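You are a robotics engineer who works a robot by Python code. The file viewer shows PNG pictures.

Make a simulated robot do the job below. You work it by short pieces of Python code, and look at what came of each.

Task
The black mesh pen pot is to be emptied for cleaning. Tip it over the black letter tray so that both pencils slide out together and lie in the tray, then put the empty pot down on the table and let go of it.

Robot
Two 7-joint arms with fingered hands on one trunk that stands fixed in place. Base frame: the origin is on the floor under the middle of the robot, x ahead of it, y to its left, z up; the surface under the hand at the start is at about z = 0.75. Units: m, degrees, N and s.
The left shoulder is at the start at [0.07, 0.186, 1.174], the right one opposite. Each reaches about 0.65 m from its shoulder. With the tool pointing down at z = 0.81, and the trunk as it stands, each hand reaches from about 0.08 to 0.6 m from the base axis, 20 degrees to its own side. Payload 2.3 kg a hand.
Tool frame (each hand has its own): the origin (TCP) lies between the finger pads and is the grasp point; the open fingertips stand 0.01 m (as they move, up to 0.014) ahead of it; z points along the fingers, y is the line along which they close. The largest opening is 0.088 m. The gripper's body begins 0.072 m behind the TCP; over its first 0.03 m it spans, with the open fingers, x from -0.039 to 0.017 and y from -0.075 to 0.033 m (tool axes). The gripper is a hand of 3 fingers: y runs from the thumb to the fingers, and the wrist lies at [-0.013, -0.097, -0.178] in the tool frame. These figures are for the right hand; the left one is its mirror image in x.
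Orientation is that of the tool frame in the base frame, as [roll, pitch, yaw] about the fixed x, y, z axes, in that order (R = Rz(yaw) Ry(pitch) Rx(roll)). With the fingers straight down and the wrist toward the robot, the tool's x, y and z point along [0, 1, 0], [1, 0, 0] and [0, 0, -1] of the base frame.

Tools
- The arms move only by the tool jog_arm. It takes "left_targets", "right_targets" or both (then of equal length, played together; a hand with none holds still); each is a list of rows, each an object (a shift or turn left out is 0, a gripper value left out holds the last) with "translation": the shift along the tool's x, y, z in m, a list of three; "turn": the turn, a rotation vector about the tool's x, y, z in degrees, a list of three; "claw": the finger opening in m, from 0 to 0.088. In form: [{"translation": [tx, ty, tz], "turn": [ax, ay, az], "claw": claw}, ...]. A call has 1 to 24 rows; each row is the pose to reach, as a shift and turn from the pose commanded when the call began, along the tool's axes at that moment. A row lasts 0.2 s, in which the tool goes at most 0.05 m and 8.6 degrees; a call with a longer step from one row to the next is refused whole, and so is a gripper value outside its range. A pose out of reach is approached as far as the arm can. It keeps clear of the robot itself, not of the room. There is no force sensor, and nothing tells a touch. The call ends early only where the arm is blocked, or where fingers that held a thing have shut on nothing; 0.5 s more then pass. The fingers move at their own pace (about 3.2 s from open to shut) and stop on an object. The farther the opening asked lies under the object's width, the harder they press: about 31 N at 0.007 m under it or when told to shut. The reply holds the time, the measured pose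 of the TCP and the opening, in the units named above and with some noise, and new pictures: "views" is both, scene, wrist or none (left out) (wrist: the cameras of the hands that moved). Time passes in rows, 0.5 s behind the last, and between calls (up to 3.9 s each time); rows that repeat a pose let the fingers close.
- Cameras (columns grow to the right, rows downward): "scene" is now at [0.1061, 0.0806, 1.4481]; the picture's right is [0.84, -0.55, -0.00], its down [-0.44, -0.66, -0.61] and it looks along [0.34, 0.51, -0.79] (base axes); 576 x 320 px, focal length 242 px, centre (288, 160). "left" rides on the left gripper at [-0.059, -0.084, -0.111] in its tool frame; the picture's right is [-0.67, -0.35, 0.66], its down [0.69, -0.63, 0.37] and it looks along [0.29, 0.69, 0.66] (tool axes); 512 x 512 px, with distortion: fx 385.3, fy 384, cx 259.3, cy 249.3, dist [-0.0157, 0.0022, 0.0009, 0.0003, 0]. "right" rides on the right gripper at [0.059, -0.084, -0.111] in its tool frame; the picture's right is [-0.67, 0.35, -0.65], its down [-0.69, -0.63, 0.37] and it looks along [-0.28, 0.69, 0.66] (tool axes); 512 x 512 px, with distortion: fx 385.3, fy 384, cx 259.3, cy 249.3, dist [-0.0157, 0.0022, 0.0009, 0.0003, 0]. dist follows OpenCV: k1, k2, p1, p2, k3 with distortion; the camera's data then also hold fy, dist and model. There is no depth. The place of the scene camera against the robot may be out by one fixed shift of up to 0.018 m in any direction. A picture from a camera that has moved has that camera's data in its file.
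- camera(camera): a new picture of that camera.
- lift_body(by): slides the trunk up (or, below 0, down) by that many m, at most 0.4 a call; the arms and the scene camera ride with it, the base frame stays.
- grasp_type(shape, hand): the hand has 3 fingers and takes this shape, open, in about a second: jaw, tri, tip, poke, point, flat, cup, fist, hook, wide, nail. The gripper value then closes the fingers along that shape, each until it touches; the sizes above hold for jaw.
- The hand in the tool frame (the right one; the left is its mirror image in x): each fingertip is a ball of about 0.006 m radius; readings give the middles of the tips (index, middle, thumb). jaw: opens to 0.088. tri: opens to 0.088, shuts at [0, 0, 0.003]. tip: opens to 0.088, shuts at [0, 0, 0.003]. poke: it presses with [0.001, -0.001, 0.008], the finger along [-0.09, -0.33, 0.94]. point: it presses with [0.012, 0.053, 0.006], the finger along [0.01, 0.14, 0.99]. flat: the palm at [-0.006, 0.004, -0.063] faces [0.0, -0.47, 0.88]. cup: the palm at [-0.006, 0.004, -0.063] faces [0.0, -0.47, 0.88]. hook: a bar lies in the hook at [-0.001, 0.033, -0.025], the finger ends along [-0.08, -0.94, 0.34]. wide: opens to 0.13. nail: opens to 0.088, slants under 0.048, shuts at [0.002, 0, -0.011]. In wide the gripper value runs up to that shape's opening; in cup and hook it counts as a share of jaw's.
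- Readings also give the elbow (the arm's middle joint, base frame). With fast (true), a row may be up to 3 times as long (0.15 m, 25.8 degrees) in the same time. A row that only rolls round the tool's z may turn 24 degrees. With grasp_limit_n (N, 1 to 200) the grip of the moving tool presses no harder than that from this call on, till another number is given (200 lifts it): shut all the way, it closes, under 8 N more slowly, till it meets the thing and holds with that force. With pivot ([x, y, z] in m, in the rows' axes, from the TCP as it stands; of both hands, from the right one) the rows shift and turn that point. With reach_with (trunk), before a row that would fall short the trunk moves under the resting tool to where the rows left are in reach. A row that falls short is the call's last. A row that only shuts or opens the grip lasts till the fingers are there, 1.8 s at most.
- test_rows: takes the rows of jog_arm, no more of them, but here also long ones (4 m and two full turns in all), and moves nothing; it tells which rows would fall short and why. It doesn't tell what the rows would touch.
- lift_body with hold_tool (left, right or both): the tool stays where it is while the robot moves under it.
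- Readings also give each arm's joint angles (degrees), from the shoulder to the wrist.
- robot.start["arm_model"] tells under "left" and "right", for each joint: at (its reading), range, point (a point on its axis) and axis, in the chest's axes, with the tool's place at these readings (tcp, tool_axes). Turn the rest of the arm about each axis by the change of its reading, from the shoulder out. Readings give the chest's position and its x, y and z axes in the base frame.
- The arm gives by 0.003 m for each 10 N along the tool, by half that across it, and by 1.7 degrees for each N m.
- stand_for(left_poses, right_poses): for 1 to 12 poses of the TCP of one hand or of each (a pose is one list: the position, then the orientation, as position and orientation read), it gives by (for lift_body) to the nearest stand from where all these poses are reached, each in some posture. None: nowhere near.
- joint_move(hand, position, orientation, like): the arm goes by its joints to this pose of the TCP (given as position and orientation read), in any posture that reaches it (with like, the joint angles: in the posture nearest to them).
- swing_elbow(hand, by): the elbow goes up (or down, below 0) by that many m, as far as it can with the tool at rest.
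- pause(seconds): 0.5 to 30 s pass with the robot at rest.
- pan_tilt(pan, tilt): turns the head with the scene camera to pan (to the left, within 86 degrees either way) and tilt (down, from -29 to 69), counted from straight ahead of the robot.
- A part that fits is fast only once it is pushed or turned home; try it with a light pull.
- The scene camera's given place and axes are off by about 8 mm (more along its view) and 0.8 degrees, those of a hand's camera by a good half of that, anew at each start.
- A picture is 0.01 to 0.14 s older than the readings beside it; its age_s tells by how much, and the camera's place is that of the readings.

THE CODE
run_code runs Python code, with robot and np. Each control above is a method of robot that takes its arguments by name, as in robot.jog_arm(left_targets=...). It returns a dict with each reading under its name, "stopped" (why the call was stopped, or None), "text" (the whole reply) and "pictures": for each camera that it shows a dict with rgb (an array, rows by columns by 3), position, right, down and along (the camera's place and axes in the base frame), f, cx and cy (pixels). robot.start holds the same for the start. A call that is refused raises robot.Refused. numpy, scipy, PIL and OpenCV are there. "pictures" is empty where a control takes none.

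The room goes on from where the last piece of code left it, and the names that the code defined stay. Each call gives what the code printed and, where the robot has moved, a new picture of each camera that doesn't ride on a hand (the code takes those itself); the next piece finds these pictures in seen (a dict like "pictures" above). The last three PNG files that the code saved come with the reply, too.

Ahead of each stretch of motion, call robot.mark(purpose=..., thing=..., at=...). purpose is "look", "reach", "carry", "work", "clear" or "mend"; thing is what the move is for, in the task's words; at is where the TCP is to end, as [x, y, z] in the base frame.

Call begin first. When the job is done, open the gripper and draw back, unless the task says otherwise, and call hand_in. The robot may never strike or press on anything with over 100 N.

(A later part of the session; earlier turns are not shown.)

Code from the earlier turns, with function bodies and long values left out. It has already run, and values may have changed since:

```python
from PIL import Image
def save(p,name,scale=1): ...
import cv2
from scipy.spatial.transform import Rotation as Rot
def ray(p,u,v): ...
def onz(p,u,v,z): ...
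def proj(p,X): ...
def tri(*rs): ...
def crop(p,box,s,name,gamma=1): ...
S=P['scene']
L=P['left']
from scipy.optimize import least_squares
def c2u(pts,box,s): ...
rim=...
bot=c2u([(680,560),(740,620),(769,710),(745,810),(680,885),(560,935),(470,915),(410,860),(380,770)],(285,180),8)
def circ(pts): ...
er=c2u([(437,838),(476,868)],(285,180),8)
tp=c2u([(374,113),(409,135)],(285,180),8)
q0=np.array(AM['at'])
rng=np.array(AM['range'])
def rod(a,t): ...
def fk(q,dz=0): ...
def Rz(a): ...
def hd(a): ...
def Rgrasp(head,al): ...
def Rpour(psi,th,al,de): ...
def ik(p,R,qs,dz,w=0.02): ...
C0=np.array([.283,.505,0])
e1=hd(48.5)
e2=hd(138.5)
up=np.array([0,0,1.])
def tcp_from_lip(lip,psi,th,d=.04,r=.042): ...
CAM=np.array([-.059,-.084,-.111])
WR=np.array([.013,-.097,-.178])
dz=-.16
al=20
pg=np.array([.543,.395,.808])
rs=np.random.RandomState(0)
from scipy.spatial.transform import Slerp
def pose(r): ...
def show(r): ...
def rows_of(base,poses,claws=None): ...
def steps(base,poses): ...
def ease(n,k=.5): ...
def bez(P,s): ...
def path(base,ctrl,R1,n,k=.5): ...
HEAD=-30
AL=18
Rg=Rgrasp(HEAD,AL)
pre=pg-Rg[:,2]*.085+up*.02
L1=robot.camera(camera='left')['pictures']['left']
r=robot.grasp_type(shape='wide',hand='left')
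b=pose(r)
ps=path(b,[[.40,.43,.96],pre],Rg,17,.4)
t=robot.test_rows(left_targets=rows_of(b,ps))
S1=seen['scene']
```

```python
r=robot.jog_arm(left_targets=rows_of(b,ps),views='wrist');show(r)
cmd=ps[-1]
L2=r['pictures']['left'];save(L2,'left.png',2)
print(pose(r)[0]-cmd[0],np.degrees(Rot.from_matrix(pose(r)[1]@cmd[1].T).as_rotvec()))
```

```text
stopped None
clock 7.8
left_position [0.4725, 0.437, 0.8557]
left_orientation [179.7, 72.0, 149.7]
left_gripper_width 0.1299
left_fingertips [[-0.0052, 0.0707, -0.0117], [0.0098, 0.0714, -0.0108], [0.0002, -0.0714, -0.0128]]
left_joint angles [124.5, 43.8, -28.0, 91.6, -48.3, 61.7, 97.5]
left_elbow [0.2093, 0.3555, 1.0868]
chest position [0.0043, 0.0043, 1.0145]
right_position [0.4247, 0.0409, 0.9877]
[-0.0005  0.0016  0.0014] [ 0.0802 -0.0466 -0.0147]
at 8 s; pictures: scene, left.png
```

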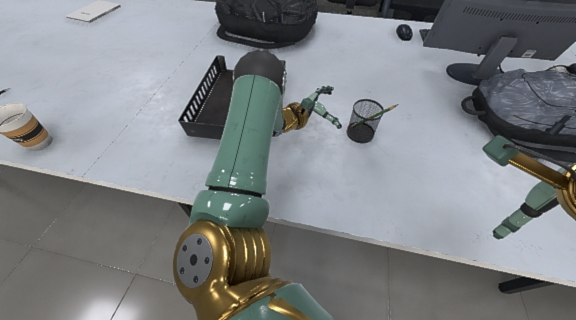

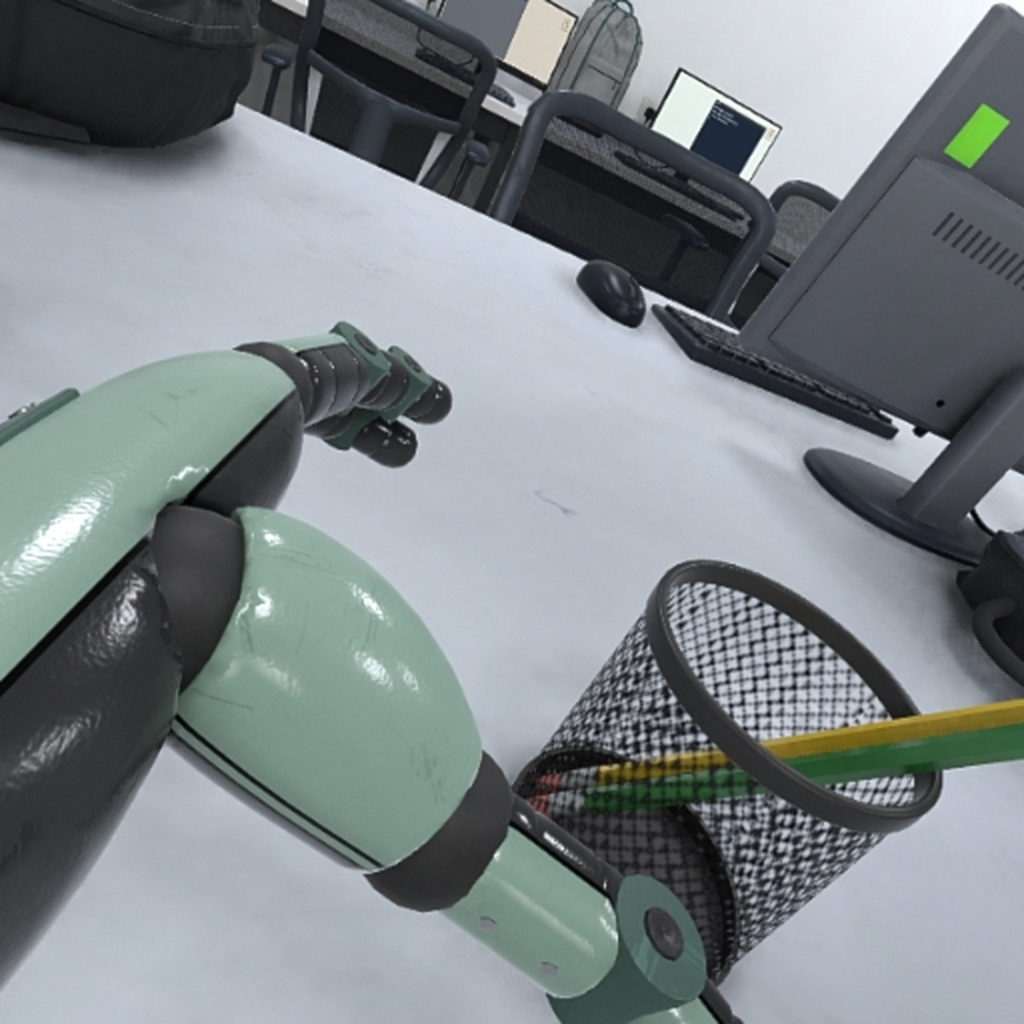

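```python
S2=seen['scene']
rim1=c2u([(280,328),(200,367),(140,435),(97,510),(80,570),(412,440),(398,385),(395,530),(335,632)],(210,115),6)
bot1=c2u([(620,542),(665,590),(681,655),(660,745),(590,835),(500,882),(430,870)],(210,115),6)
rim2=np.array([(700,559),(665,573),(647,612),(745,568),(800,597),(860,648),(905,700),(942,785),(925,818)])/2-.25
for z in [.745,.75,.755]: print('bot',z,circ(np.array([onz(L,u,v,z) for u,v in bot])),circ(np.array([onz(L1,u,v,z) for u,v in bot1])))
for z in [.835,.84,.845,.85]:
    print(z)
    for p,rm in [(L,rim),(L1,rim1),(L2,rim2)]: print('  ',circ(np.array([onz(p,u,v,z) for u,v in rm])))
pp,RR=pose(r)
print(2*proj(L2,pp+np.array(r['left_fingertips'])@RR.T))
def overlay(p,name,curves,s=2,box=None,gamma=1):
    a=(255*(p['rgb']/255.)**gamma).astype(np.uint8)
    im=cv2.resize(a,None,fx=s,fy=s,interpolation=cv2.INTER_CUBIC)
    for c in curves:
        c=np.atleast_2d(c);c=c[(c-p['position'])@p['along']>.02]
        if len(c)==0: continue
        for u,v in proj(p,c):
            if abs(u)<2000 and abs(v)<2000: cv2.circle(im,(int((u+.5)*s),int((v+.5)*s)),2,(255,0,0),-1)
    im=Image.fromarray(im)
    if box: im=im.crop([x*s for x in box])
    im.save(name)
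ring=lambda c,r:np.array([np.array(c)+r*hd(a) for a in range(0,360,10)])
overlay(L2,'a.png',[ring([.543,.395,.844],.042),ring([.543,.395,.752],.0415),pp+np.array(r['left_fingertips'])@RR.T])
crop(S2,(260,70,420,160),7,'b.png')
```

```text
bot 0.745 (array([0.5477, 0.397 ]), np.float64(0.04210417902822409), np.float64(0.0007659075384005293)) (array([0.549 , 0.3969]), np.float64(0.04203231910795394), np.float64(0.00029836267253537574))
bot 0.75 (array([0.5443, 0.3961]), np.float64(0.04170173036612634), np.float64(0.0007585866863799038)) (array([0.5441, 0.3955]), np.float64(0.041453202008084826), np.float64(0.0002942518613954748))
bot 0.755 (array([0.5409, 0.3952]), np.float64(0.041299281704035296), np.float64(0.0007512658343592567)) (array([0.5392, 0.3942]), np.float64(0.040874084908226076), np.float64(0.0002901410502555655))
0.835
   (array([0.5505, 0.3966]), np.float64(0.043093888549590724), np.float64(0.0005156562038855669))
   (array([0.5527, 0.3995]), np.float64(0.045023453126643784), np.float64(0.0006410347941723551))
   (array([0.5682, 0.3923]), np.float64(0.04768928150540839), np.float64(0.0010436012541466958))
0.84
   (array([0.5464, 0.3955]), np.float64(0.042596383486679844), np.float64(0.0005097031191027877))
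   (array([0.5462, 0.3976]), np.float64(0.04419854559409359), np.float64(0.0006292899280277328))
   (array([0.5584, 0.3929]), np.float64(0.04550570634490629), np.float64(0.0009958173139385245))
0.845
   (array([0.5423, 0.3943]), np.float64(0.0420988784237669), np.float64(0.0005037500343199833))
   (array([0.5397, 0.3958]), np.float64(0.0433736380615431), np.float64(0.0006175450618831476))
   (array([0.5486, 0.3935]), np.float64(0.043322131184400335), np.float64(0.0009480333737303506))
0.85
   (array([0.5382, 0.3932]), np.float64(0.041601373360853816), np.float64(0.0004977969495372005))
   (array([0.5331, 0.394 ]), np.float64(0.04254873052899001), np.float64(0.0006058001957385467))
   (array([0.5387, 0.3941]), np.float64(0.04113855602389768), np.float64(0.0009002494335221617))
[[ 415.8968  390.0956]
 [ 380.2718  433.3083]
 [ 688.2533 1051.5503]]
at 8 s; pictures: a.png, b.png
```

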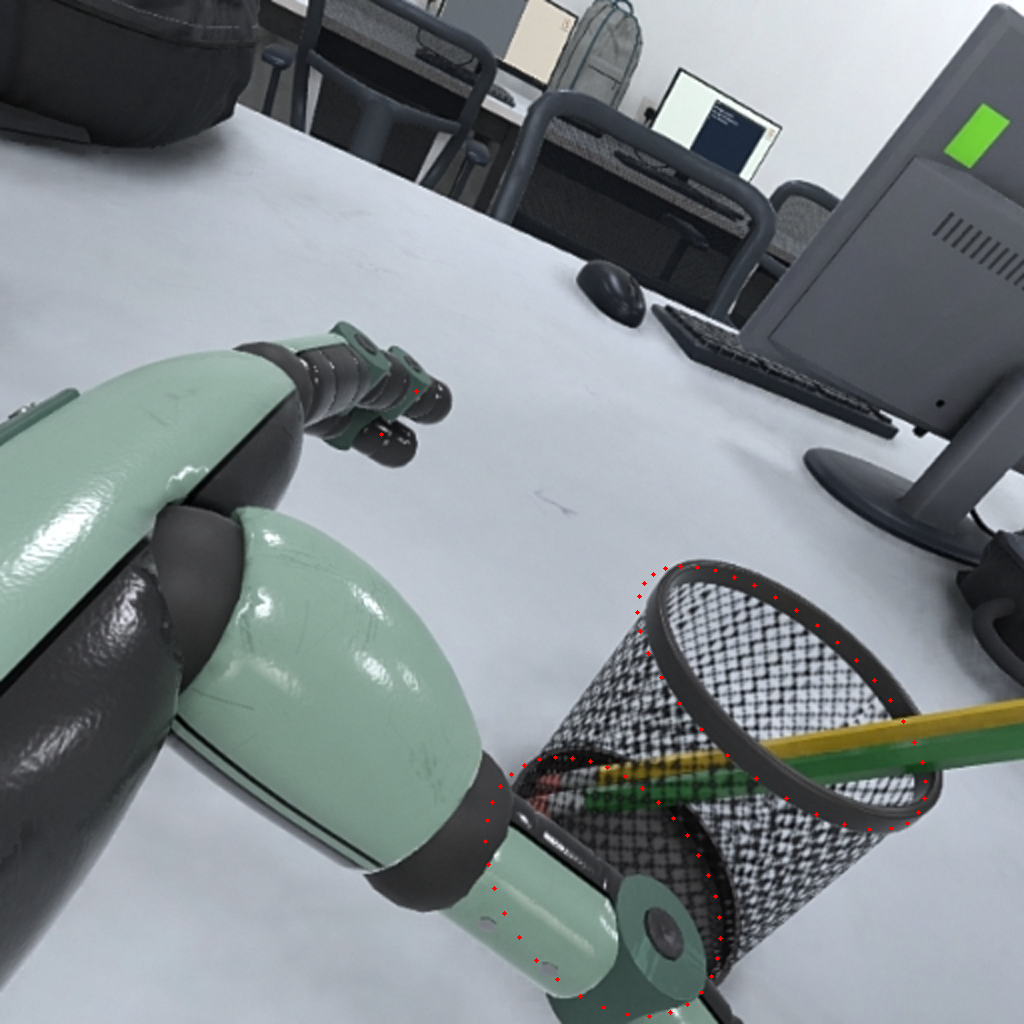

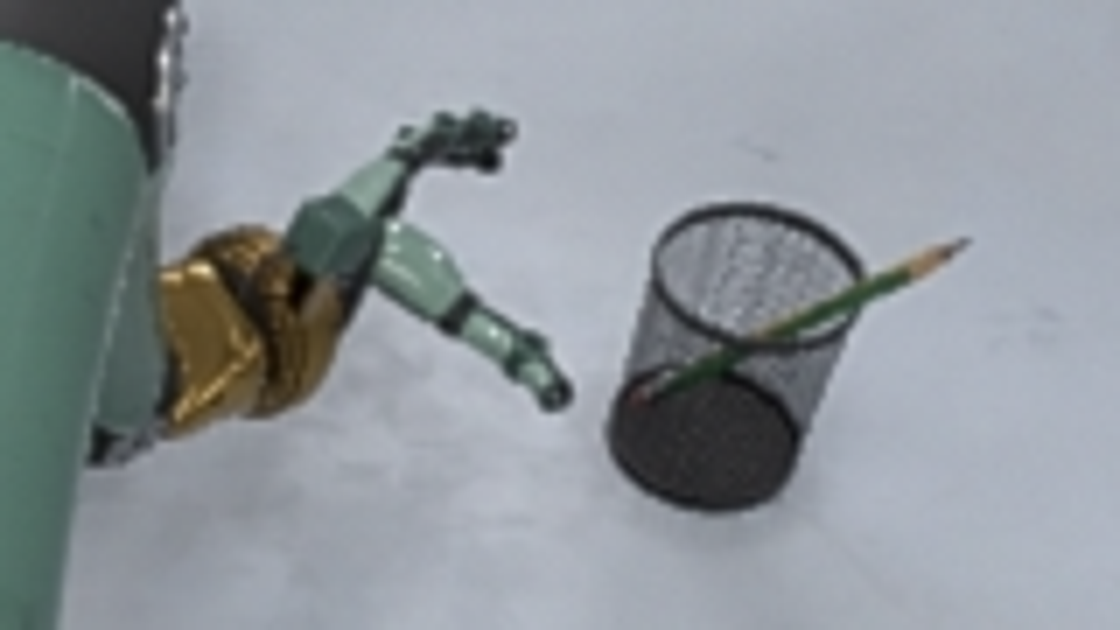

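```python
p00,R00=pose(robot.start)
OFF=np.array([6.5,5.5])
def tool_on_x(p,pr,u,v,x):
    o,d=ray(p,u/2-OFF[0],v/2-OFF[1]);o=pr[1].T@(o-pr[0]);d=pr[1].T@d
    return o+d*(x-o[0])/d[0]
print('tips',2*proj(L,p00+np.array(robot.start['left_fingertips'])@R00.T))
print('jaw thumb axis')
for u,v in [(215,600),(330,665),(480,790),(560,838),(640,880),(715,930)]: print(tool_on_x(L,(p00,R00),u,v,0))
print('jaw thumb edge')
for u,v in [(230,497),(300,515),(380,565),(440,620),(480,672),(500,708),(545,752),(620,800),(690,860),(730,890),(747,920)]: print(tool_on_x(L,(p00,R00),u,v,-.006))
print('jaw index axis')
for (u,v),x in [((275,390),-.011),((420,445),-.008),((475,467),-.006),((500,478),-.005)]: print(tool_on_x(L,(p00,R00),u,v,x))
print('wide thumb axis')
for u,v in [(215,610),(320,700),(440,835),(530,910),(620,975)]: print(tool_on_x(L2,(pp,RR),u,v,0))
print('scene')
for u,v in [(555,395),(530,360),(455,315),(385,240),(405,160),(450,135),(505,128)]:
    o,d=ray(S2,260+u/7-.5,70+v/7-.5);o=RR.T@(o-pp);d=RR.T@d;print(o+d*(0-o[0])/d[0])
```

```text
tips [[475.7703 471.6593]
 [442.5372 509.5118]
 [654.3286 890.9769]]
jaw thumb axis
[-0.     -0.0151 -0.0701]
[-0.     -0.0206 -0.0545]
[ 0.     -0.0359 -0.0334]
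[ 0.     -0.0417 -0.02  ]
[ 0.     -0.0471 -0.0044]
[ 0.     -0.0545  0.0104]
jaw thumb edge
[-0.006  -0.002  -0.0707]
[-0.006   0.0005 -0.0597]
[-0.006  -0.0037 -0.0464]
[-0.006  -0.0115 -0.037 ]
[-0.006  -0.0201 -0.0322]
[-0.006  -0.0263 -0.0308]
[-0.006  -0.0325 -0.0244]
[-0.006  -0.0383 -0.0103]
[-0.006  -0.0471  0.0015]
[-0.006  -0.0515  0.0092]
[-0.006  -0.0561  0.0095]
jaw index axis
[-0.011   0.0237 -0.0639]
[-0.008   0.0402 -0.0257]
[-0.006   0.0497 -0.0039]
[-0.005   0.0541  0.0077]
wide thumb axis
[ 0.     -0.0193 -0.0715]
[ 0.     -0.0291 -0.0589]
[ 0.     -0.045  -0.0456]
[ 0.     -0.0535 -0.0345]
[ 0.     -0.0611 -0.0222]
scene
[ 0.     -0.0512  0.0168]
[ 0.     -0.0346  0.0098]
[ 0.    -0.018 -0.018]
[ 0.      0.0174 -0.0414]
[ 0.      0.0721 -0.0252]
[ 0.      0.0974 -0.0011]
[0.     0.1126 0.0271]
at 8 s; pictures: none, as the robot has not moved
```

```python
POT=np.array([.543,.395,.75])
pg=POT+up*.051-Rg[:,1]*.005-hd(HEAD)*.003
robot.mark(purpose='reach',thing='black mesh pen pot',at=pg.tolist())
ps=path(cmd,[pg-Rg[:,2]*.05,pg],Rg,7,.7);print(steps(cmd,ps))
r=robot.jog_arm(left_targets=rows_of(cmd,ps),views='wrist');show(r)
cmd=ps[-1]
L3=r['pictures']['left']
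print(pose(r)[0]-cmd[0],np.degrees(Rot.from_matrix(pose(r)[1]@cmd[1].T).as_rotvec()))
overlay(L3,'a.png',[ring([.543,.395,.846],.042),ring([.543,.395,.752],.0415)])
S3=robot.camera(camera='scene')['pictures']['scene'];crop(S3,(290,80,410,160),9,'b.png')
```

```text
(np.float64(0.018119534763178444), np.float64(1.0342612297059259e-14))
stopped None
clock 9.7
left_position [0.5378, 0.3938, 0.8024]
left_orientation [179.7, 71.9, 149.7]
left_gripper_width 0.1299
left_fingertips [[-0.0052, 0.0707, -0.0117], [0.0098, 0.0714, -0.0108], [0.0002, -0.0714, -0.0128]]
left_joint angles [102.5, 37.1, -7.9, 75.6, -35.3, 55.6, 93.1]
left_elbow [0.2499, 0.3249, 1.0317]
chest position [0.0048, 0.0039, 1.0145]
right_position [0.4246, 0.0409, 0.9877]
[-0.0001  0.0016  0.0014] [ 0.1306  0.0398 -0.0148]
at 10 s; pictures: scene, a.png, b.png
```

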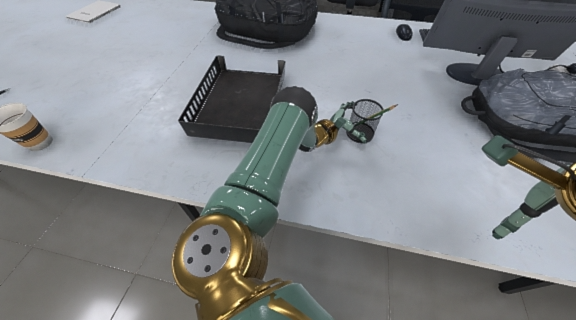

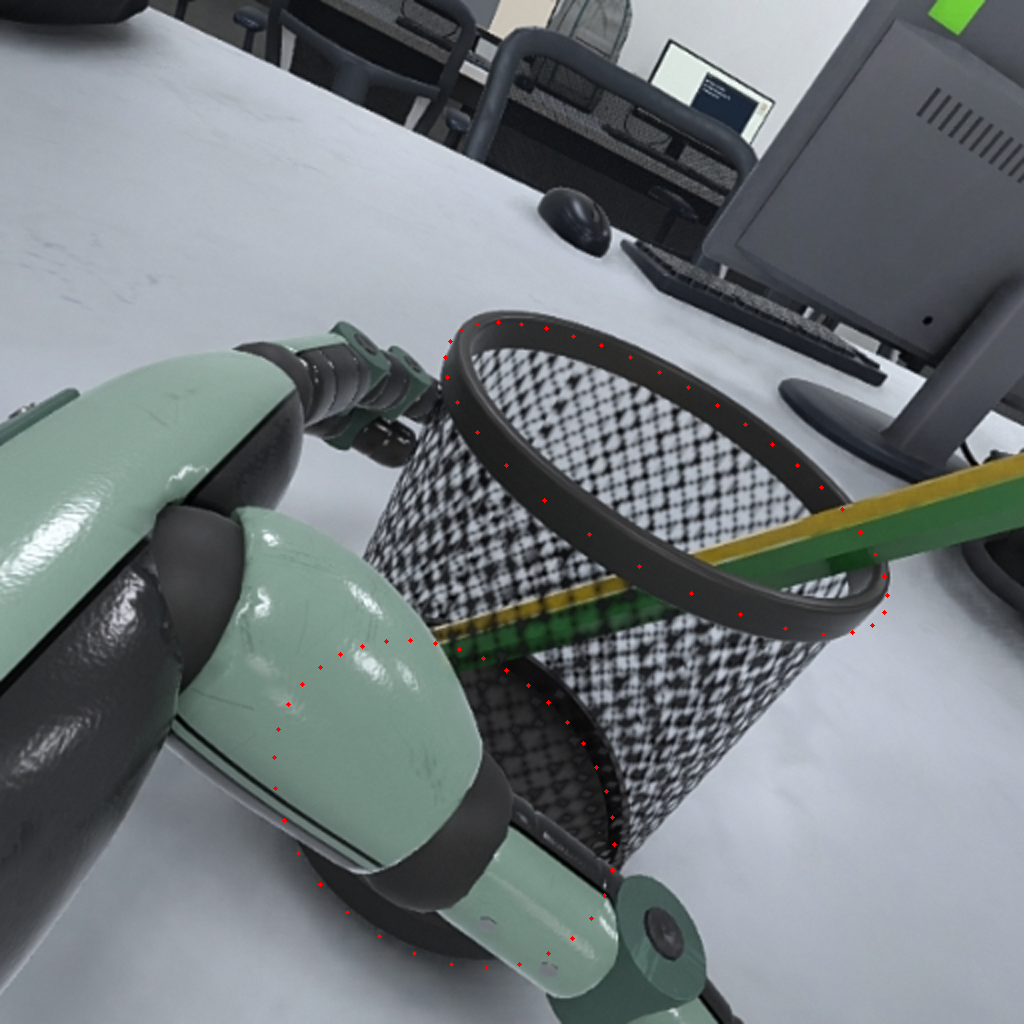

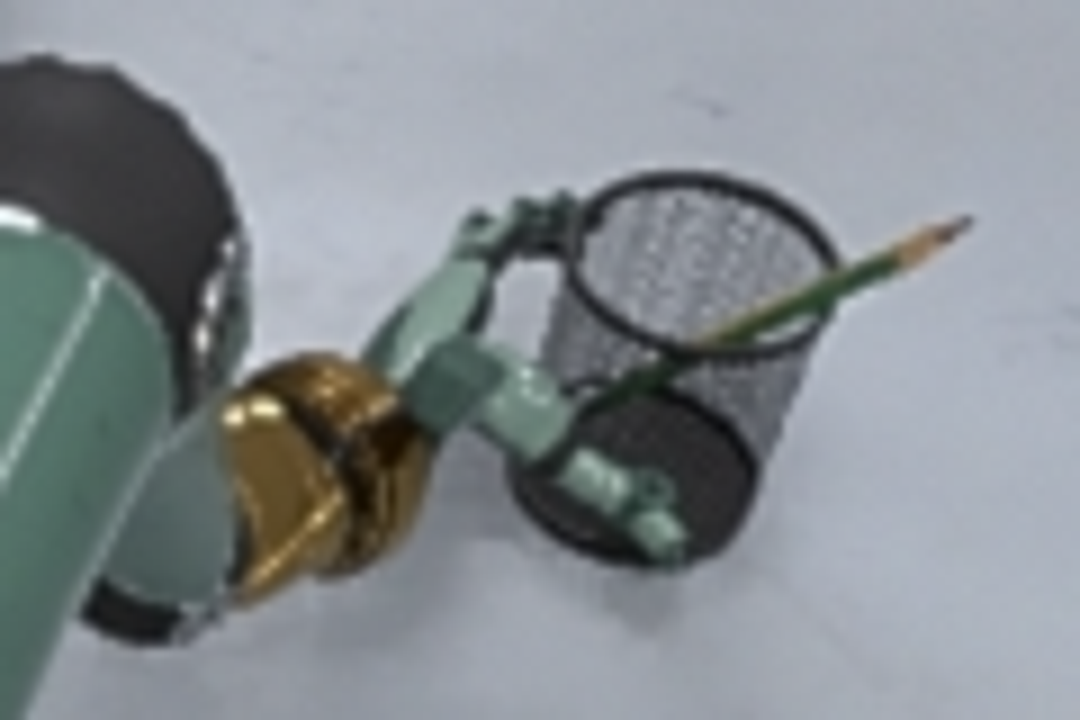

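```python
r=robot.jog_arm(left_targets=[{'claw':0.0}],grasp_limit_n=14,views='wrist');show(r);print(r['text'])
L4=r['pictures']['left']
overlay(L4,'a.png',[ring([.543,.395,.846],.042),ring([.543,.395,.752],.0415)])
S4=robot.camera(camera='scene')['pictures']['scene'];crop(S4,(290,80,410,160),9,'b.png')
crop(S4,(170,45,300,150),9,'c.png',.6)
```

```text
stopped None
clock 12.8
left_position [0.5378, 0.3941, 0.8028]
left_orientation [179.4, 72.0, 149.4]
left_gripper_width 0.0758
left_fingertips [[-0.0052, 0.044, 0.0046], [0.0088, 0.0427, 0.0026], [0.0001, -0.0427, 0.0023]]
left_joint angles [102.4, 37.1, -7.9, 75.5, -35.3, 55.6, 93.1]
left_elbow [0.2499, 0.3249, 1.0317]
chest position [0.0046, 0.0038, 1.0146]
right_position [0.4247, 0.0409, 0.9877]
clock: 12.8
left_position: [0.5378, 0.3941, 0.8028]
left_orientation: [179.4, 72.0, 149.4]
left_gripper_width: 0.0758
left_shape: wide
left_fingertips: [[-0.0052, 0.044, 0.0046], [0.0088, 0.0427, 0.0026], [0.0001, -0.0427, 0.0023]]
left_joint angles: [102.4, 37.1, -7.9, 75.5, -35.3, 55.6, 93.1]
left_elbow: [0.2499, 0.3249, 1.0317]
right_position: [0.4247, 0.0409, 0.9877]
right_orientation: [-179.8, 0.1, 90.0]
right_gripper_width: 0.0878
right_shape: jaw
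right_fingertips: [[0.005, 0.0492, 0.0014], [-0.0086, 0.05, 0.0025], [-0.0008, -0.0491, 0.0011]]
right_joint angles: [155.8, -12.1, 42.8, 81.6, -42.5, -50.4, 63.0]
right_elbow: [0.1768, -0.1246, 1.2064]
left joints allow a turn about the tool's z of: [40.0, -40.0]
trunk travel left (down, up): [-0.572, 0.268]
chest position: [0.0046, 0.0038, 1.0146]
chest axes: [[1.0, 0.0, -0.0045], [0.0, 1.0, -0.0032], [0.0045, 0.0032, 1.0]]
head pan, tilt: [56.6, 52.0]
at 13 s; pictures: scene, a.png, b.png, c.png
```

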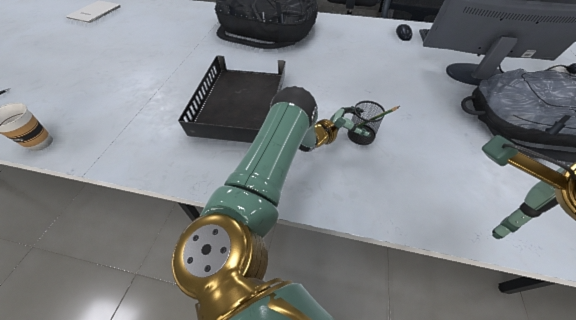

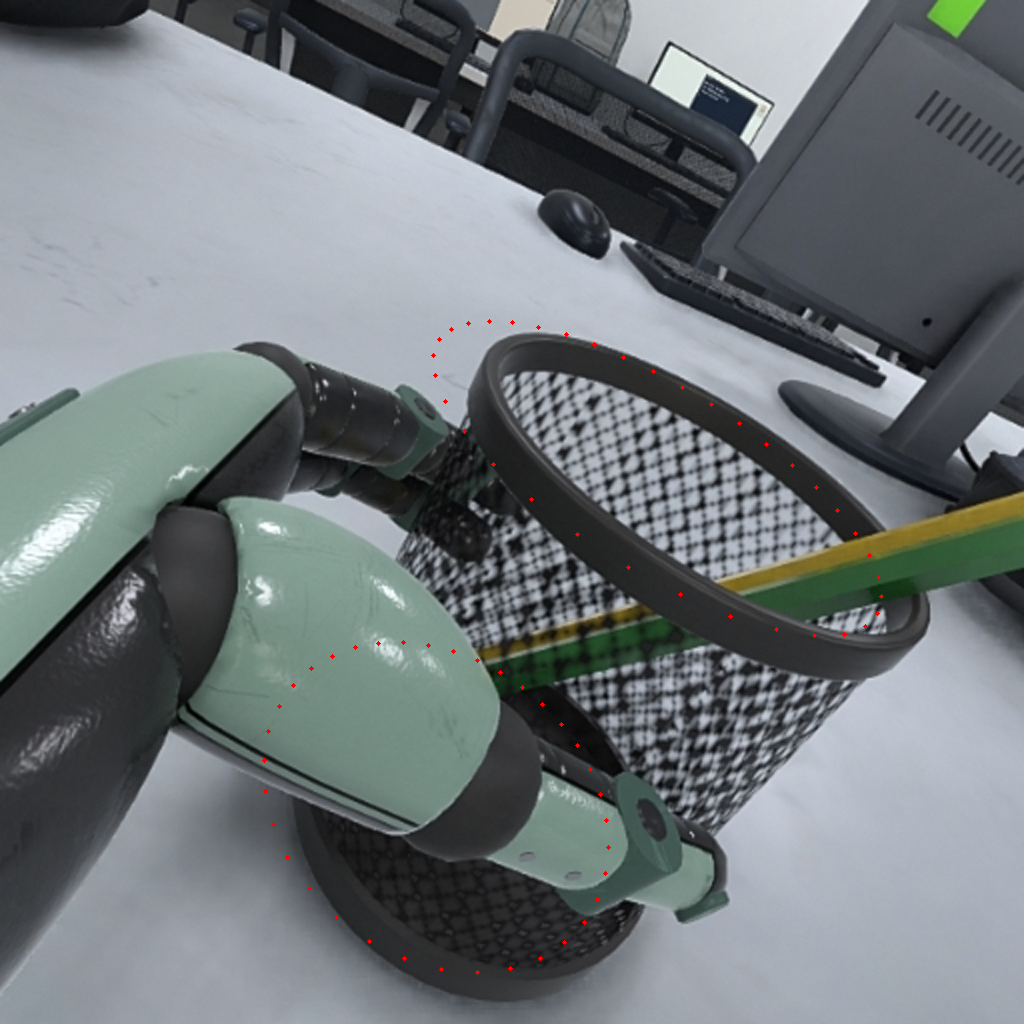

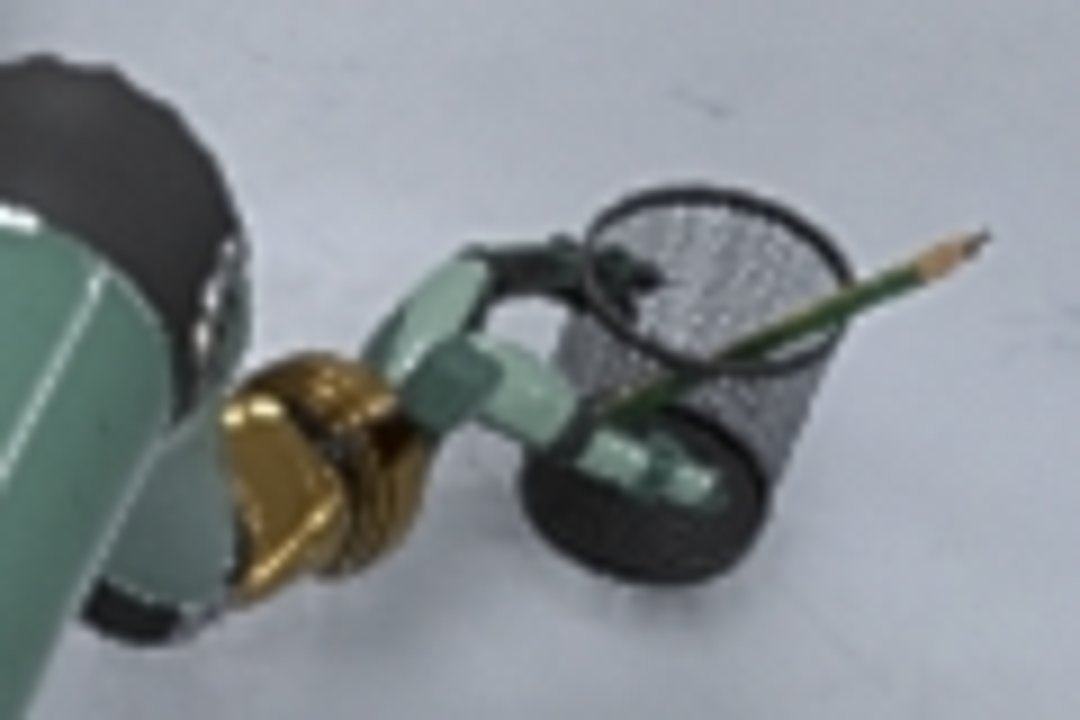

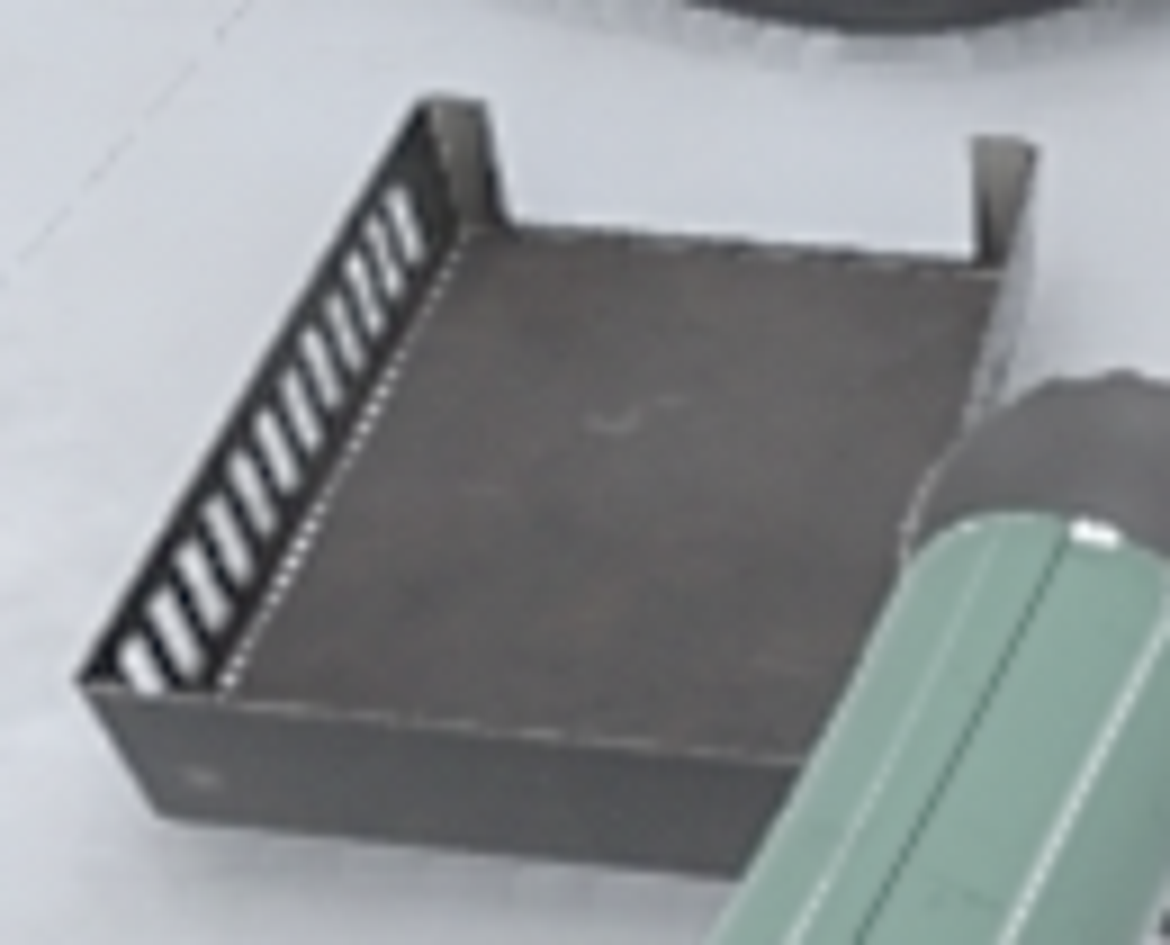

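```python
r_grasp=r;cmd_grasp=cmd
tc=c2u([(78,682),(425,97),(1040,143),(160,818),(800,762),(745,878),(975,272)],(170,45),9)
# correct the scene camera with points known from the hand camera
obs=[(S4,tc[2],[.509,.767,.808]),(S4,tc[6],[.486,.780,.757]),(S3,c2u([(972,217)],(290,80),9)[0],[.556,.33,.897]),(S3,c2u([(705,265)],(290,80),9)[0],[.543,.395,.845]),(S3,c2u([(632,475)],(290,80),9)[0],[.543,.395,.753]),(S,np.array([877,412])/2.5-.3,[.543,.395,.753]),(S,np.array([944,369])/2.5-.3,[.556,.33,.897])]
def corr(p,x):
    q=dict(p);M=Rot.from_rotvec(x[3:]).as_matrix();q['position']=p['position']+x[:3]
    for k in('right','down','along'):q[k]=M@p[k]
    return q
s=least_squares(lambda x:np.r_[np.concatenate([proj(corr(p,x),np.array(X))[0]-uv for p,uv,X in obs]),x[:3]/.012,x[3:]/.014],np.zeros(6));print(s.x,s.fun.round(1));XC=s.x
Sc=corr(S4,XC)
for z in (.805,.81,.815):print(z,[onz(Sc,*tc[i],z) for i in (0,1,2,4)])
print([onz(Sc,*tc[i],.75) for i in (3,5)])
print('bag',[onz(Sc,u,v,.76) for u,v in [(220,36),(265,48),(305,38)]])
rim4=np.array([(530,332),(490,345),(468,390),(600,343),(700,385),(800,450),(870,510),(928,610),(915,645)])/2-.25
for z in (.843,.846,.849):print(circ(np.array([onz(L4,u,v,z) for u,v in rim4])))
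```

```text
[-0.0126  0.0006 -0.0086 -0.0011  0.0095  0.0171] [-0.6  0.8 -0.2 -0.5 -0.6  0.8  0.3 -0.8  0.6 -0.2 -0.5 -0.5  0.6  0.5 -1.   0.1 -0.7 -0.1  0.7  1.2]
0.805 [array([0.0989, 0.6777, 0.805 ]), array([0.3238, 0.9425, 0.805 ]), array([0.5163, 0.7746, 0.805 ]), array([0.2732, 0.523 , 0.805 ])]
0.81 [array([0.0988, 0.6714, 0.81  ]), array([0.3214, 0.9334, 0.81  ]), array([0.5118, 0.7674, 0.81  ]), array([0.2713, 0.5184, 0.81  ])]
0.815 [array([0.0988, 0.6651, 0.815 ]), array([0.3189, 0.9244, 0.815 ]), array([0.5074, 0.7601, 0.815 ]), array([0.2694, 0.5137, 0.815 ])]
[array([0.1027, 0.6671, 0.75  ]), array([0.2542, 0.5375, 0.75  ])]
bag [array([0.4198, 1.168 , 0.76  ]), array([0.5365, 0.9669, 0.76  ]), array([0.724 , 0.9448, 0.76  ])]
(array([0.56 , 0.391]), np.float64(0.04756639643486421), np.float64(0.0011884855612831948))
(array([0.5514, 0.3893]), np.float64(0.04459967732250531), np.float64(0.001114359642700046))
(array([0.5427, 0.3876]), np.float64(0.0416329582101364), np.float64(0.0010402337241168847))
at 13 s; pictures: none, as the robot has not moved
```

```python
from scipy.interpolate import PchipInterpolator,CubicSpline
C0=np.array([.288,.503,0]);e1=hd(49.7);e2=hd(139.7)
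T=lambda a,b,z:C0+a*e1+b*e2+up*z
Ti=lambda X:np.stack([(X-C0)@e1,(X-C0)@e2,X[...,2]],-1)
pm,Rm=pose(r_grasp)
top_t=Rm.T@(np.array([.544,.388,.849])-pm);ax_t=Rm.T@up
tips_t=(np.array([[.562,.324,.897],[.552,.322,.898]])-pm)@Rm
potpts_t=np.concatenate([(ring([.544,.388,z],.042)-pm)@Rm for z in (.75,.775,.8,.825,.849)])
def pourpose(a,b,z,psi,th,de):
    R=Rpour(psi,th,AL,de);t=np.radians(th);lo=hd(psi)*np.cos(t)-up*np.sin(t)
    return T(a,b,z)-lo*.041-R@top_t,R
walls=np.array([T(a,b,z) for z in(.77,.79,.812) for a,b in [(a,b) for a in np.arange(0,.345,.005) for b in(0,.253)]+[(0,b) for b in np.arange(0,.254,.005)]])
from scipy.spatial import cKDTree
WT=cKDTree(walls)
def check(ps,q,ev=1):
    for i,(p,R) in enumerate(ps):
        q,e,ea=ik(p,R,q,-.16,w=.05)
        if i%ev and i<len(ps)-1: continue
        X=p+potpts_t@R.T
        cam=p+R@(CAM-.012*np.array([.29,.69,.66]));body=p+R@np.array([.013,-.055,-.12]);wr=p+R@WR
        print(i,'tilt %.0f'%np.degrees(np.arccos((R@ax_t)[2])),q.round(0),'e%.3f'%e,'pot %.3f low %.3f cam %.3f body %.3f wr %.3f'%(WT.query(X)[0].min(),X[:,2].min(),WT.query(cam)[0]-.025,WT.query(body)[0]-.04,WT.query(wr)[0]-.05),'tip',Ti(p+R@tips_t[0]).round(3))
    return q
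kA=[.125,.115,.905,-35,42,38]
pA=pourpose(*kA);print(pA[0])
def carry(n):
    out=[]
    for s in ease(n,.6):
        p=bez([cmd[0],cmd[0]+[-.01,.01,.13],pA[0]+[.1,-.12,.035],pA[0]],s)
        u=np.clip((s-.08)/.92,0,1);w=np.clip((s-.4)/.6,0,1)
        head=HEAD+(kA[3]+kA[5]-HEAD)*u**1.3
        out.append((p,Rpour(head-kA[5],kA[4]*w**1.6,AL,kA[5])))
    return out
psA=carry(20);print(steps(cmd,psA))
q=check(psA,np.array(r['left_joint angles']),2)
K=np.array([kA,[.13,.135,.866,-52,70,34],[.13,.14,.835,-64,95,28],[.13,.14,.822,-74,130,20]])
sp=PchipInterpolator((K[:,4]-K[0,4])/(K[-1,4]-K[0,4]),K)
psB=[pourpose(*sp(s)) for s in ease(20,.5)];print(steps(psA[-1],psB))
q=check(psB,q,2)
q=check([pourpose(.16,.205,.83,-70,135,20)],q)
print(robot.test_rows(left_targets=rows_of(cmd,psA[1::2]+psB[1::2]+[pourpose(.16,.205,.83,-70,135,20)]))['text'])
```

```text
[0.224  0.7083 0.9034]
(np.float64(0.03658936710038972), np.float64(5.313417541524056))
0 tilt 0 [104.  37.  -8.  75. -36.  54.  94.] e0.000 pot 0.228 low 0.757 cam 0.185 body 0.116 wr 0.075 tip [ 0.04  -0.325  0.905]
2 tilt 0 [112.  38. -13.  81. -39.  54.  94.] e0.000 pot 0.218 low 0.782 cam 0.190 body 0.113 wr 0.078 tip [ 0.04  -0.315  0.93 ]
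4 tilt 0 [122.  40. -19.  88. -40.  53.  94.] e0.000 pot 0.194 low 0.810 cam 0.192 body 0.105 wr 0.084 tip [ 0.044 -0.293  0.958]
6 tilt 0 [132.  41. -30.  94. -43.  54.  96.] e0.000 pot 0.154 low 0.836 cam 0.188 body 0.094 wr 0.091 tip [ 0.05  -0.253  0.983]
8 tilt 0 [141.  42. -43.  97. -47.  57. 101.] e0.000 pot 0.103 low 0.855 cam 0.182 body 0.086 wr 0.104 tip [ 0.058 -0.197  1.001]
10 tilt 5 [144.  42. -56.  96. -51.  60. 106.] e0.000 pot 0.060 low 0.861 cam 0.183 body 0.097 wr 0.122 tip [ 0.067 -0.136  1.005]
12 tilt 13 [143.  44. -68.  91. -52.  62. 108.] e0.000 pot 0.050 low 0.859 cam 0.185 body 0.107 wr 0.135 tip [ 0.078 -0.077  0.996]
14 tilt 22 [140.  48. -75.  84. -51.  62. 108.] e0.000 pot 0.067 low 0.851 cam 0.179 body 0.112 wr 0.142 tip [ 0.092 -0.023  0.977]
16 tilt 32 [136.  53. -79.  76. -48.  58. 106.] e0.000 pot 0.084 low 0.841 cam 0.167 body 0.113 wr 0.143 tip [0.106 0.022 0.954]
18 tilt 39 [132.  57. -80.  70. -46.  54. 103.] e0.000 pot 0.070 low 0.833 cam 0.155 body 0.111 wr 0.140 tip [0.118 0.053 0.932]
19 tilt 42 [131.  58. -80.  68. -45.  52. 102.] e0.000 pot 0.060 low 0.831 cam 0.150 body 0.109 wr 0.138 tip [0.123 0.064 0.924]
(np.float64(0.005375161119410937), np.float64(6.370343669387458))
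0 tilt 44 [130.  59. -80.  65. -46.  53. 102.] e0.000 pot 0.058 low 0.830 cam 0.147 body 0.110 wr 0.138 tip [0.122 0.066 0.918]
2 tilt 51 [127.  63. -80.  56. -49.  53. 101.] e0.000 pot 0.052 low 0.829 cam 0.139 body 0.113 wr 0.137 tip [0.118 0.071 0.902]
4 tilt 60 [123.  68. -79.  44. -52.  53.  99.] e0.000 pot 0.040 low 0.829 cam 0.129 body 0.116 wr 0.137 tip [0.114 0.077 0.882]
6 tilt 70 [118.  72. -77.  35. -55.  52.  93.] e0.000 pot 0.032 low 0.831 cam 0.117 body 0.119 wr 0.137 tip [0.108 0.085 0.86 ]
8 tilt 80 [114.  72. -74.  32. -55.  52.  84.] e0.000 pot 0.030 low 0.834 cam 0.102 body 0.119 wr 0.135 tip [0.101 0.093 0.836]
10 tilt 91 [114.  68. -74.  39. -52.  54.  68.] e0.000 pot 0.033 low 0.837 cam 0.087 body 0.117 wr 0.132 tip [0.096 0.103 0.813]
12 tilt 102 [114.  61. -75.  51. -46.  56.  50.] e0.000 pot 0.045 low 0.830 cam 0.075 body 0.115 wr 0.131 tip [0.093 0.111 0.799]
14 tilt 112 [112.  54. -74.  62. -39.  59.  34.] e0.000 pot 0.059 low 0.825 cam 0.063 body 0.110 wr 0.126 tip [0.092 0.119 0.788]
16 tilt 121 [110.  49. -73.  70. -31.  62.  21.] e0.000 pot 0.071 low 0.822 cam 0.052 body 0.103 wr 0.119 tip [0.093 0.127 0.781]
18 tilt 127 [107.  45. -72.  77. -25.  64.  11.] e0.000 pot 0.080 low 0.821 cam 0.044 body 0.096 wr 0.113 tip [0.093 0.133 0.777]
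19 tilt 130 [106.  44. -71.  79. -22.  65.   8.] e0.000 pot 0.083 low 0.821 cam 0.041 body 0.093 wr 0.111 tip [0.094 0.135 0.776]
0 tilt 135 [101.  58. -69.  55. -21.  53.   8.] e0.000 pot 0.045 low 0.829 cam 0.033 body 0.099 wr 0.101 tip [0.126 0.201 0.782]
every row is in reach
left fingertips at the last pose, as now bent (base frame): [[0.278, 0.761, 0.905], [0.272, 0.766, 0.917], [0.193, 0.754, 0.888]]
at 13 s; pictures: scene
```

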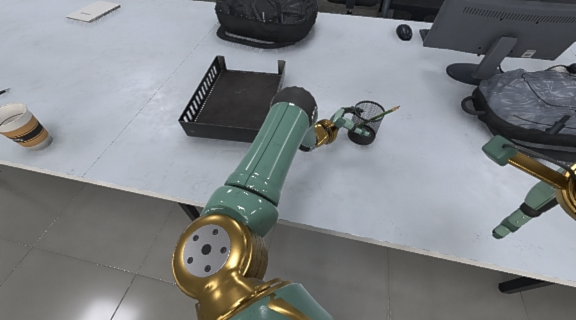

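```python
rr=robot.camera(camera='left');L5=rr['pictures']['left']
def shift(A,B,box=(225,160,470,345)):
    g=lambda p:cv2.cvtColor(p['rgb'],cv2.COLOR_RGB2GRAY)[box[1]:box[3],box[0]:box[2]].astype(np.float32)
    return cv2.phaseCorrelate(g(A),g(B))
sh=shift(L4,L5);print(sh,rr.get('clock'),rr.get('left_gripper_width'))
if np.hypot(*sh[0])<2:
    robot.mark(purpose='carry',thing='black mesh pen pot, to over the black letter tray',at=psA[-1][0].tolist())
    r=robot.jog_arm(left_targets=rows_of(cmd,psA),views='wrist');show(r)
    cmd=psA[-1]
    print(pose(r)[0]-cmd[0],np.degrees(Rot.from_matrix(pose(r)[1]@cmd[1].T).as_rotvec()))
    L5=r['pictures']['left']
    S5=robot.camera(camera='scene')['pictures']['scene'];crop(S5,(150,20,320,160),7,'b.png',.7)
overlay(L5,'a.png',[walls[walls[:,2]>.81]])
```

```text
((-0.005311393245762019, 0.004064810382260475), 0.9935236014525095) None None
stopped None
clock 17.3
left_position [0.2232, 0.7103, 0.9055]
left_orientation [150.5, 33.1, 158.1]
left_gripper_width 0.0761
left_fingertips [[-0.0037, 0.0432, 0.0042], [0.0091, 0.0413, 0.0037], [0.0001, -0.0427, 0.0023]]
left_joint angles [143.1, 57.1, -81.5, 70.6, -49.1, 49.1, 95.8]
left_elbow [0.1387, 0.3905, 1.0967]
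chest position [0.002, 0.005, 1.0143]
right_position [0.4246, 0.041, 0.9877]
[-0.0008  0.002   0.0021] [ 0.0203 -0.1752  0.0515]
at 17 s; pictures: scene, b.png, a.png
```

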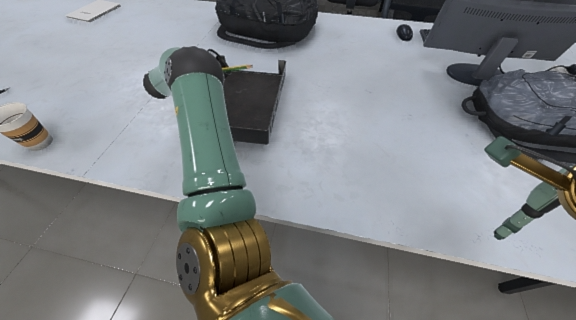

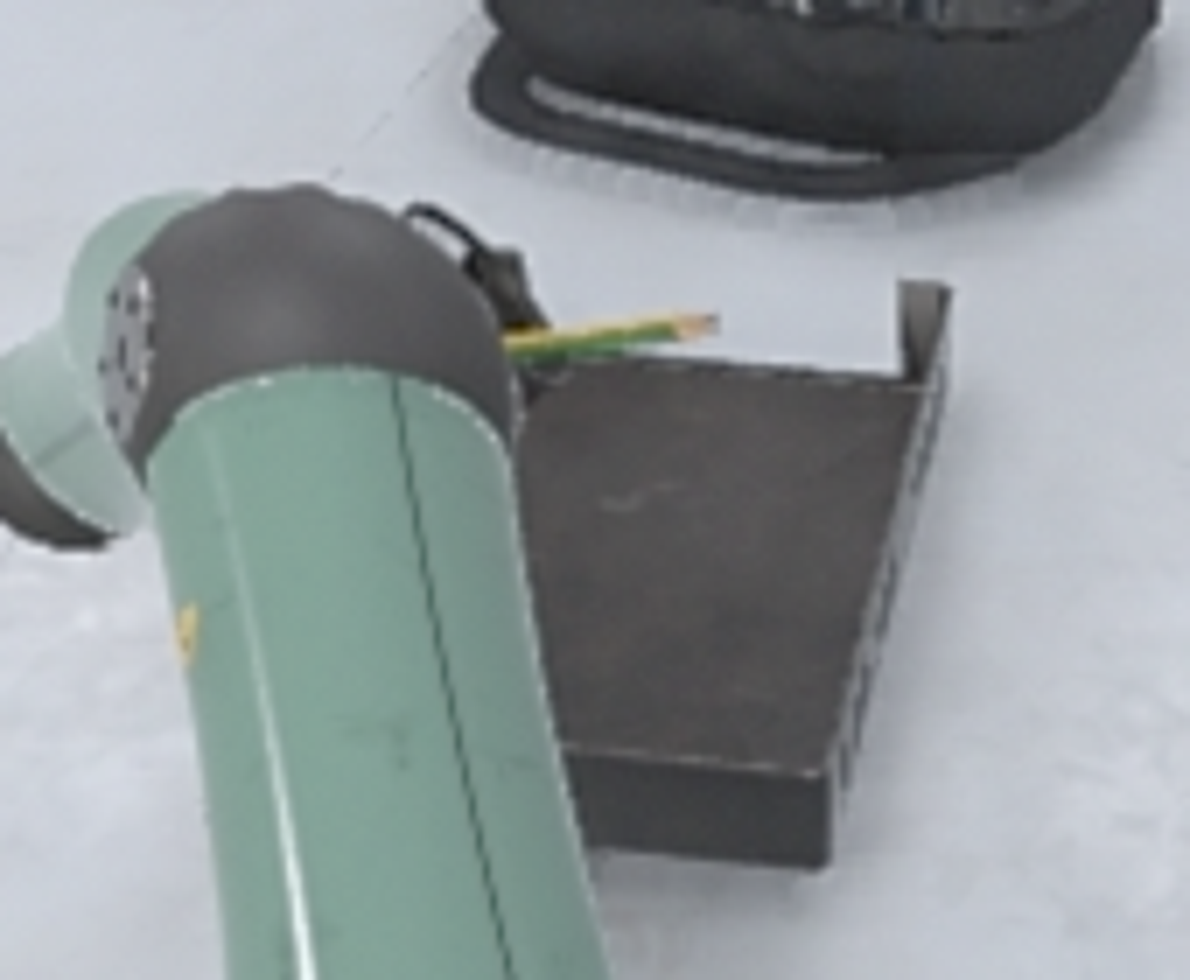

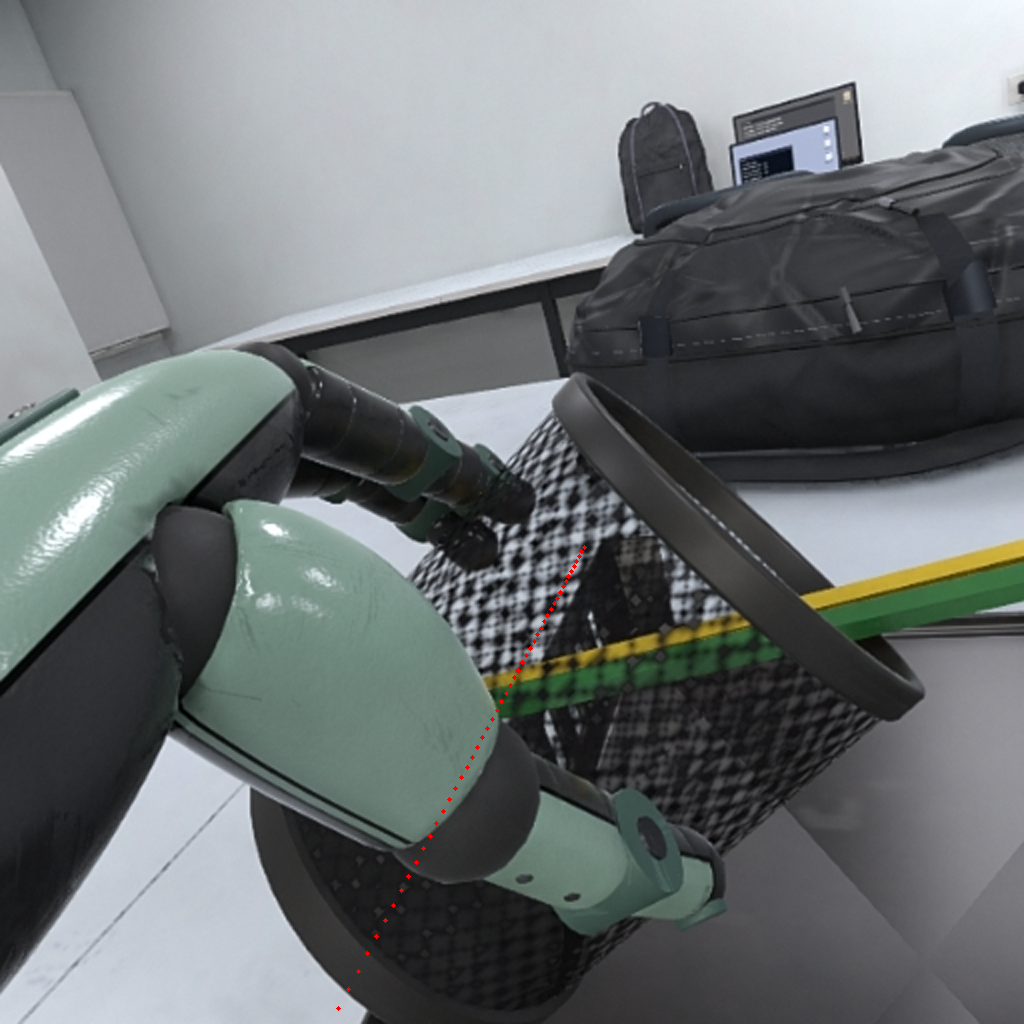

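```python
L6=robot.camera(camera='left')['pictures']['left'];print(shift(L5,L6))
def toolcam(p,pr):
    q=dict(p);q['position']=pr[1].T@(p['position']-pr[0])
    for k in('right','down','along'):q[k]=pr[1].T@p[k]
    return q
def ring3(c,ax,r,n=360):
    u=np.cross(ax,[0,1,0]);u/=np.linalg.norm(u);v=np.cross(ax,u);a=np.linspace(0,2*np.pi,n,endpoint=False)
    return c+r*(np.outer(np.cos(a),u)+np.outer(np.sin(a),v))
def potmodel(x):
    ax=np.array([-1,x[3],x[4]]);ax/=np.linalg.norm(ax);return x[:3],ax
def hulld(cam,c,ax,h0,h1,r,pts):
    H=cv2.convexHull(proj(cam,np.r_[ring3(c+ax*h0,ax,r),ring3(c+ax*h1,ax,r)]).astype(np.float32))
    return [cv2.pointPolygonTest(H,(float(u),float(v)),True) for u,v in pts]
def fitpot(cam,rimp,botp,x0):
    rimp=np.array(rimp)/2-.25;botp=np.array(botp)/2-.25
    def f(x):
        c,ax=potmodel(x);return np.r_[hulld(cam,c,ax,-.0005,-.005,.0415,rimp),hulld(cam,c,ax,-.0975,-.093,.041,botp)]
    def jac(x):
        h=np.array([3e-4]*3+[5e-3]*2);return np.array([(f(x+np.eye(5)[i]*h[i])-f(x-np.eye(5)[i]*h[i]))/2/h[i] for i in range(5)]).T
    s=least_squares(f,x0,jac=jac,x_scale=[.01]*3+[.2]*2);c,ax=potmodel(s.x)
    print('top',c,'ax',ax,'at x=0',c-ax*c[0]/ax[0],'res',s.fun.round(1));return s.x
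x0=np.r_[top_t,0,-.32]
cam4=toolcam(L4,pose(r_grasp))
x4=fitpot(cam4,[(530,332),(490,345),(468,390),(600,343),(700,385),(800,450),(870,510),(928,610),(915,645),(850,678),(740,655),(640,600),(540,520)],[(296,830),(330,905),(400,968),(500,1000),(590,972),(635,925)],x0)
cam5=toolcam(L5,pose(r))
x5=fitpot(cam5,[(578,373),(553,402),(640,408),(720,478),(830,580),(924,690),(895,719),(820,680),(720,595),(620,495)],[(251,800),(265,870),(310,945),(380,1008),(545,1020),(578,985)],x0)
c,ax=potmodel(x5)
overlay(cam5,'a.png',[ring3(c,ax,.0415,40),ring3(c-ax*.098,ax,.041,40)])
pp,RR=pose(r);print('axis world',RR@ax,np.degrees(np.arccos((RR@ax)[2])),np.degrees(np.arctan2(*(RR@ax)[1::-1])))
X=pp+ring3(c-ax*.098,ax,.041,40)@RR.T;print(X[:,2].min(),WT.query(X)[0].min())
```

```text
((0.003542087825735507, -0.003480898569762303), 1.00073898935318)
top [-0.0464 -0.0025 -0.0065] ax [-0.9472  0.0053 -0.3205] at x=0 [ 0.     -0.0028  0.0092] res [-0.4  0.8  1.5 -0.9 -0.9 -0.2 -0.6  1.5  1.3  0.3 -1.4 -0.2  0.5 -1.2 -1.   0.3  0.3 -0.  -2.2]
top [-0.0461 -0.0051  0.0117] ax [-0.9982  0.048  -0.0371] at x=0 [ 0.     -0.0073  0.0134] res [-0.5  0.6 -1.5  0.8  0.9  0.7  0.5 -1.3 -0.3  0.2 -2.1 -1.5  0.6  2.5 -0.8 -2.6]
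axis world [ 0.7562 -0.2786  0.592 ] 53.70222131556455 -20.226724409956393
0.8290028787152177 0.05023087455608525
at 17 s; pictures: a.png
```

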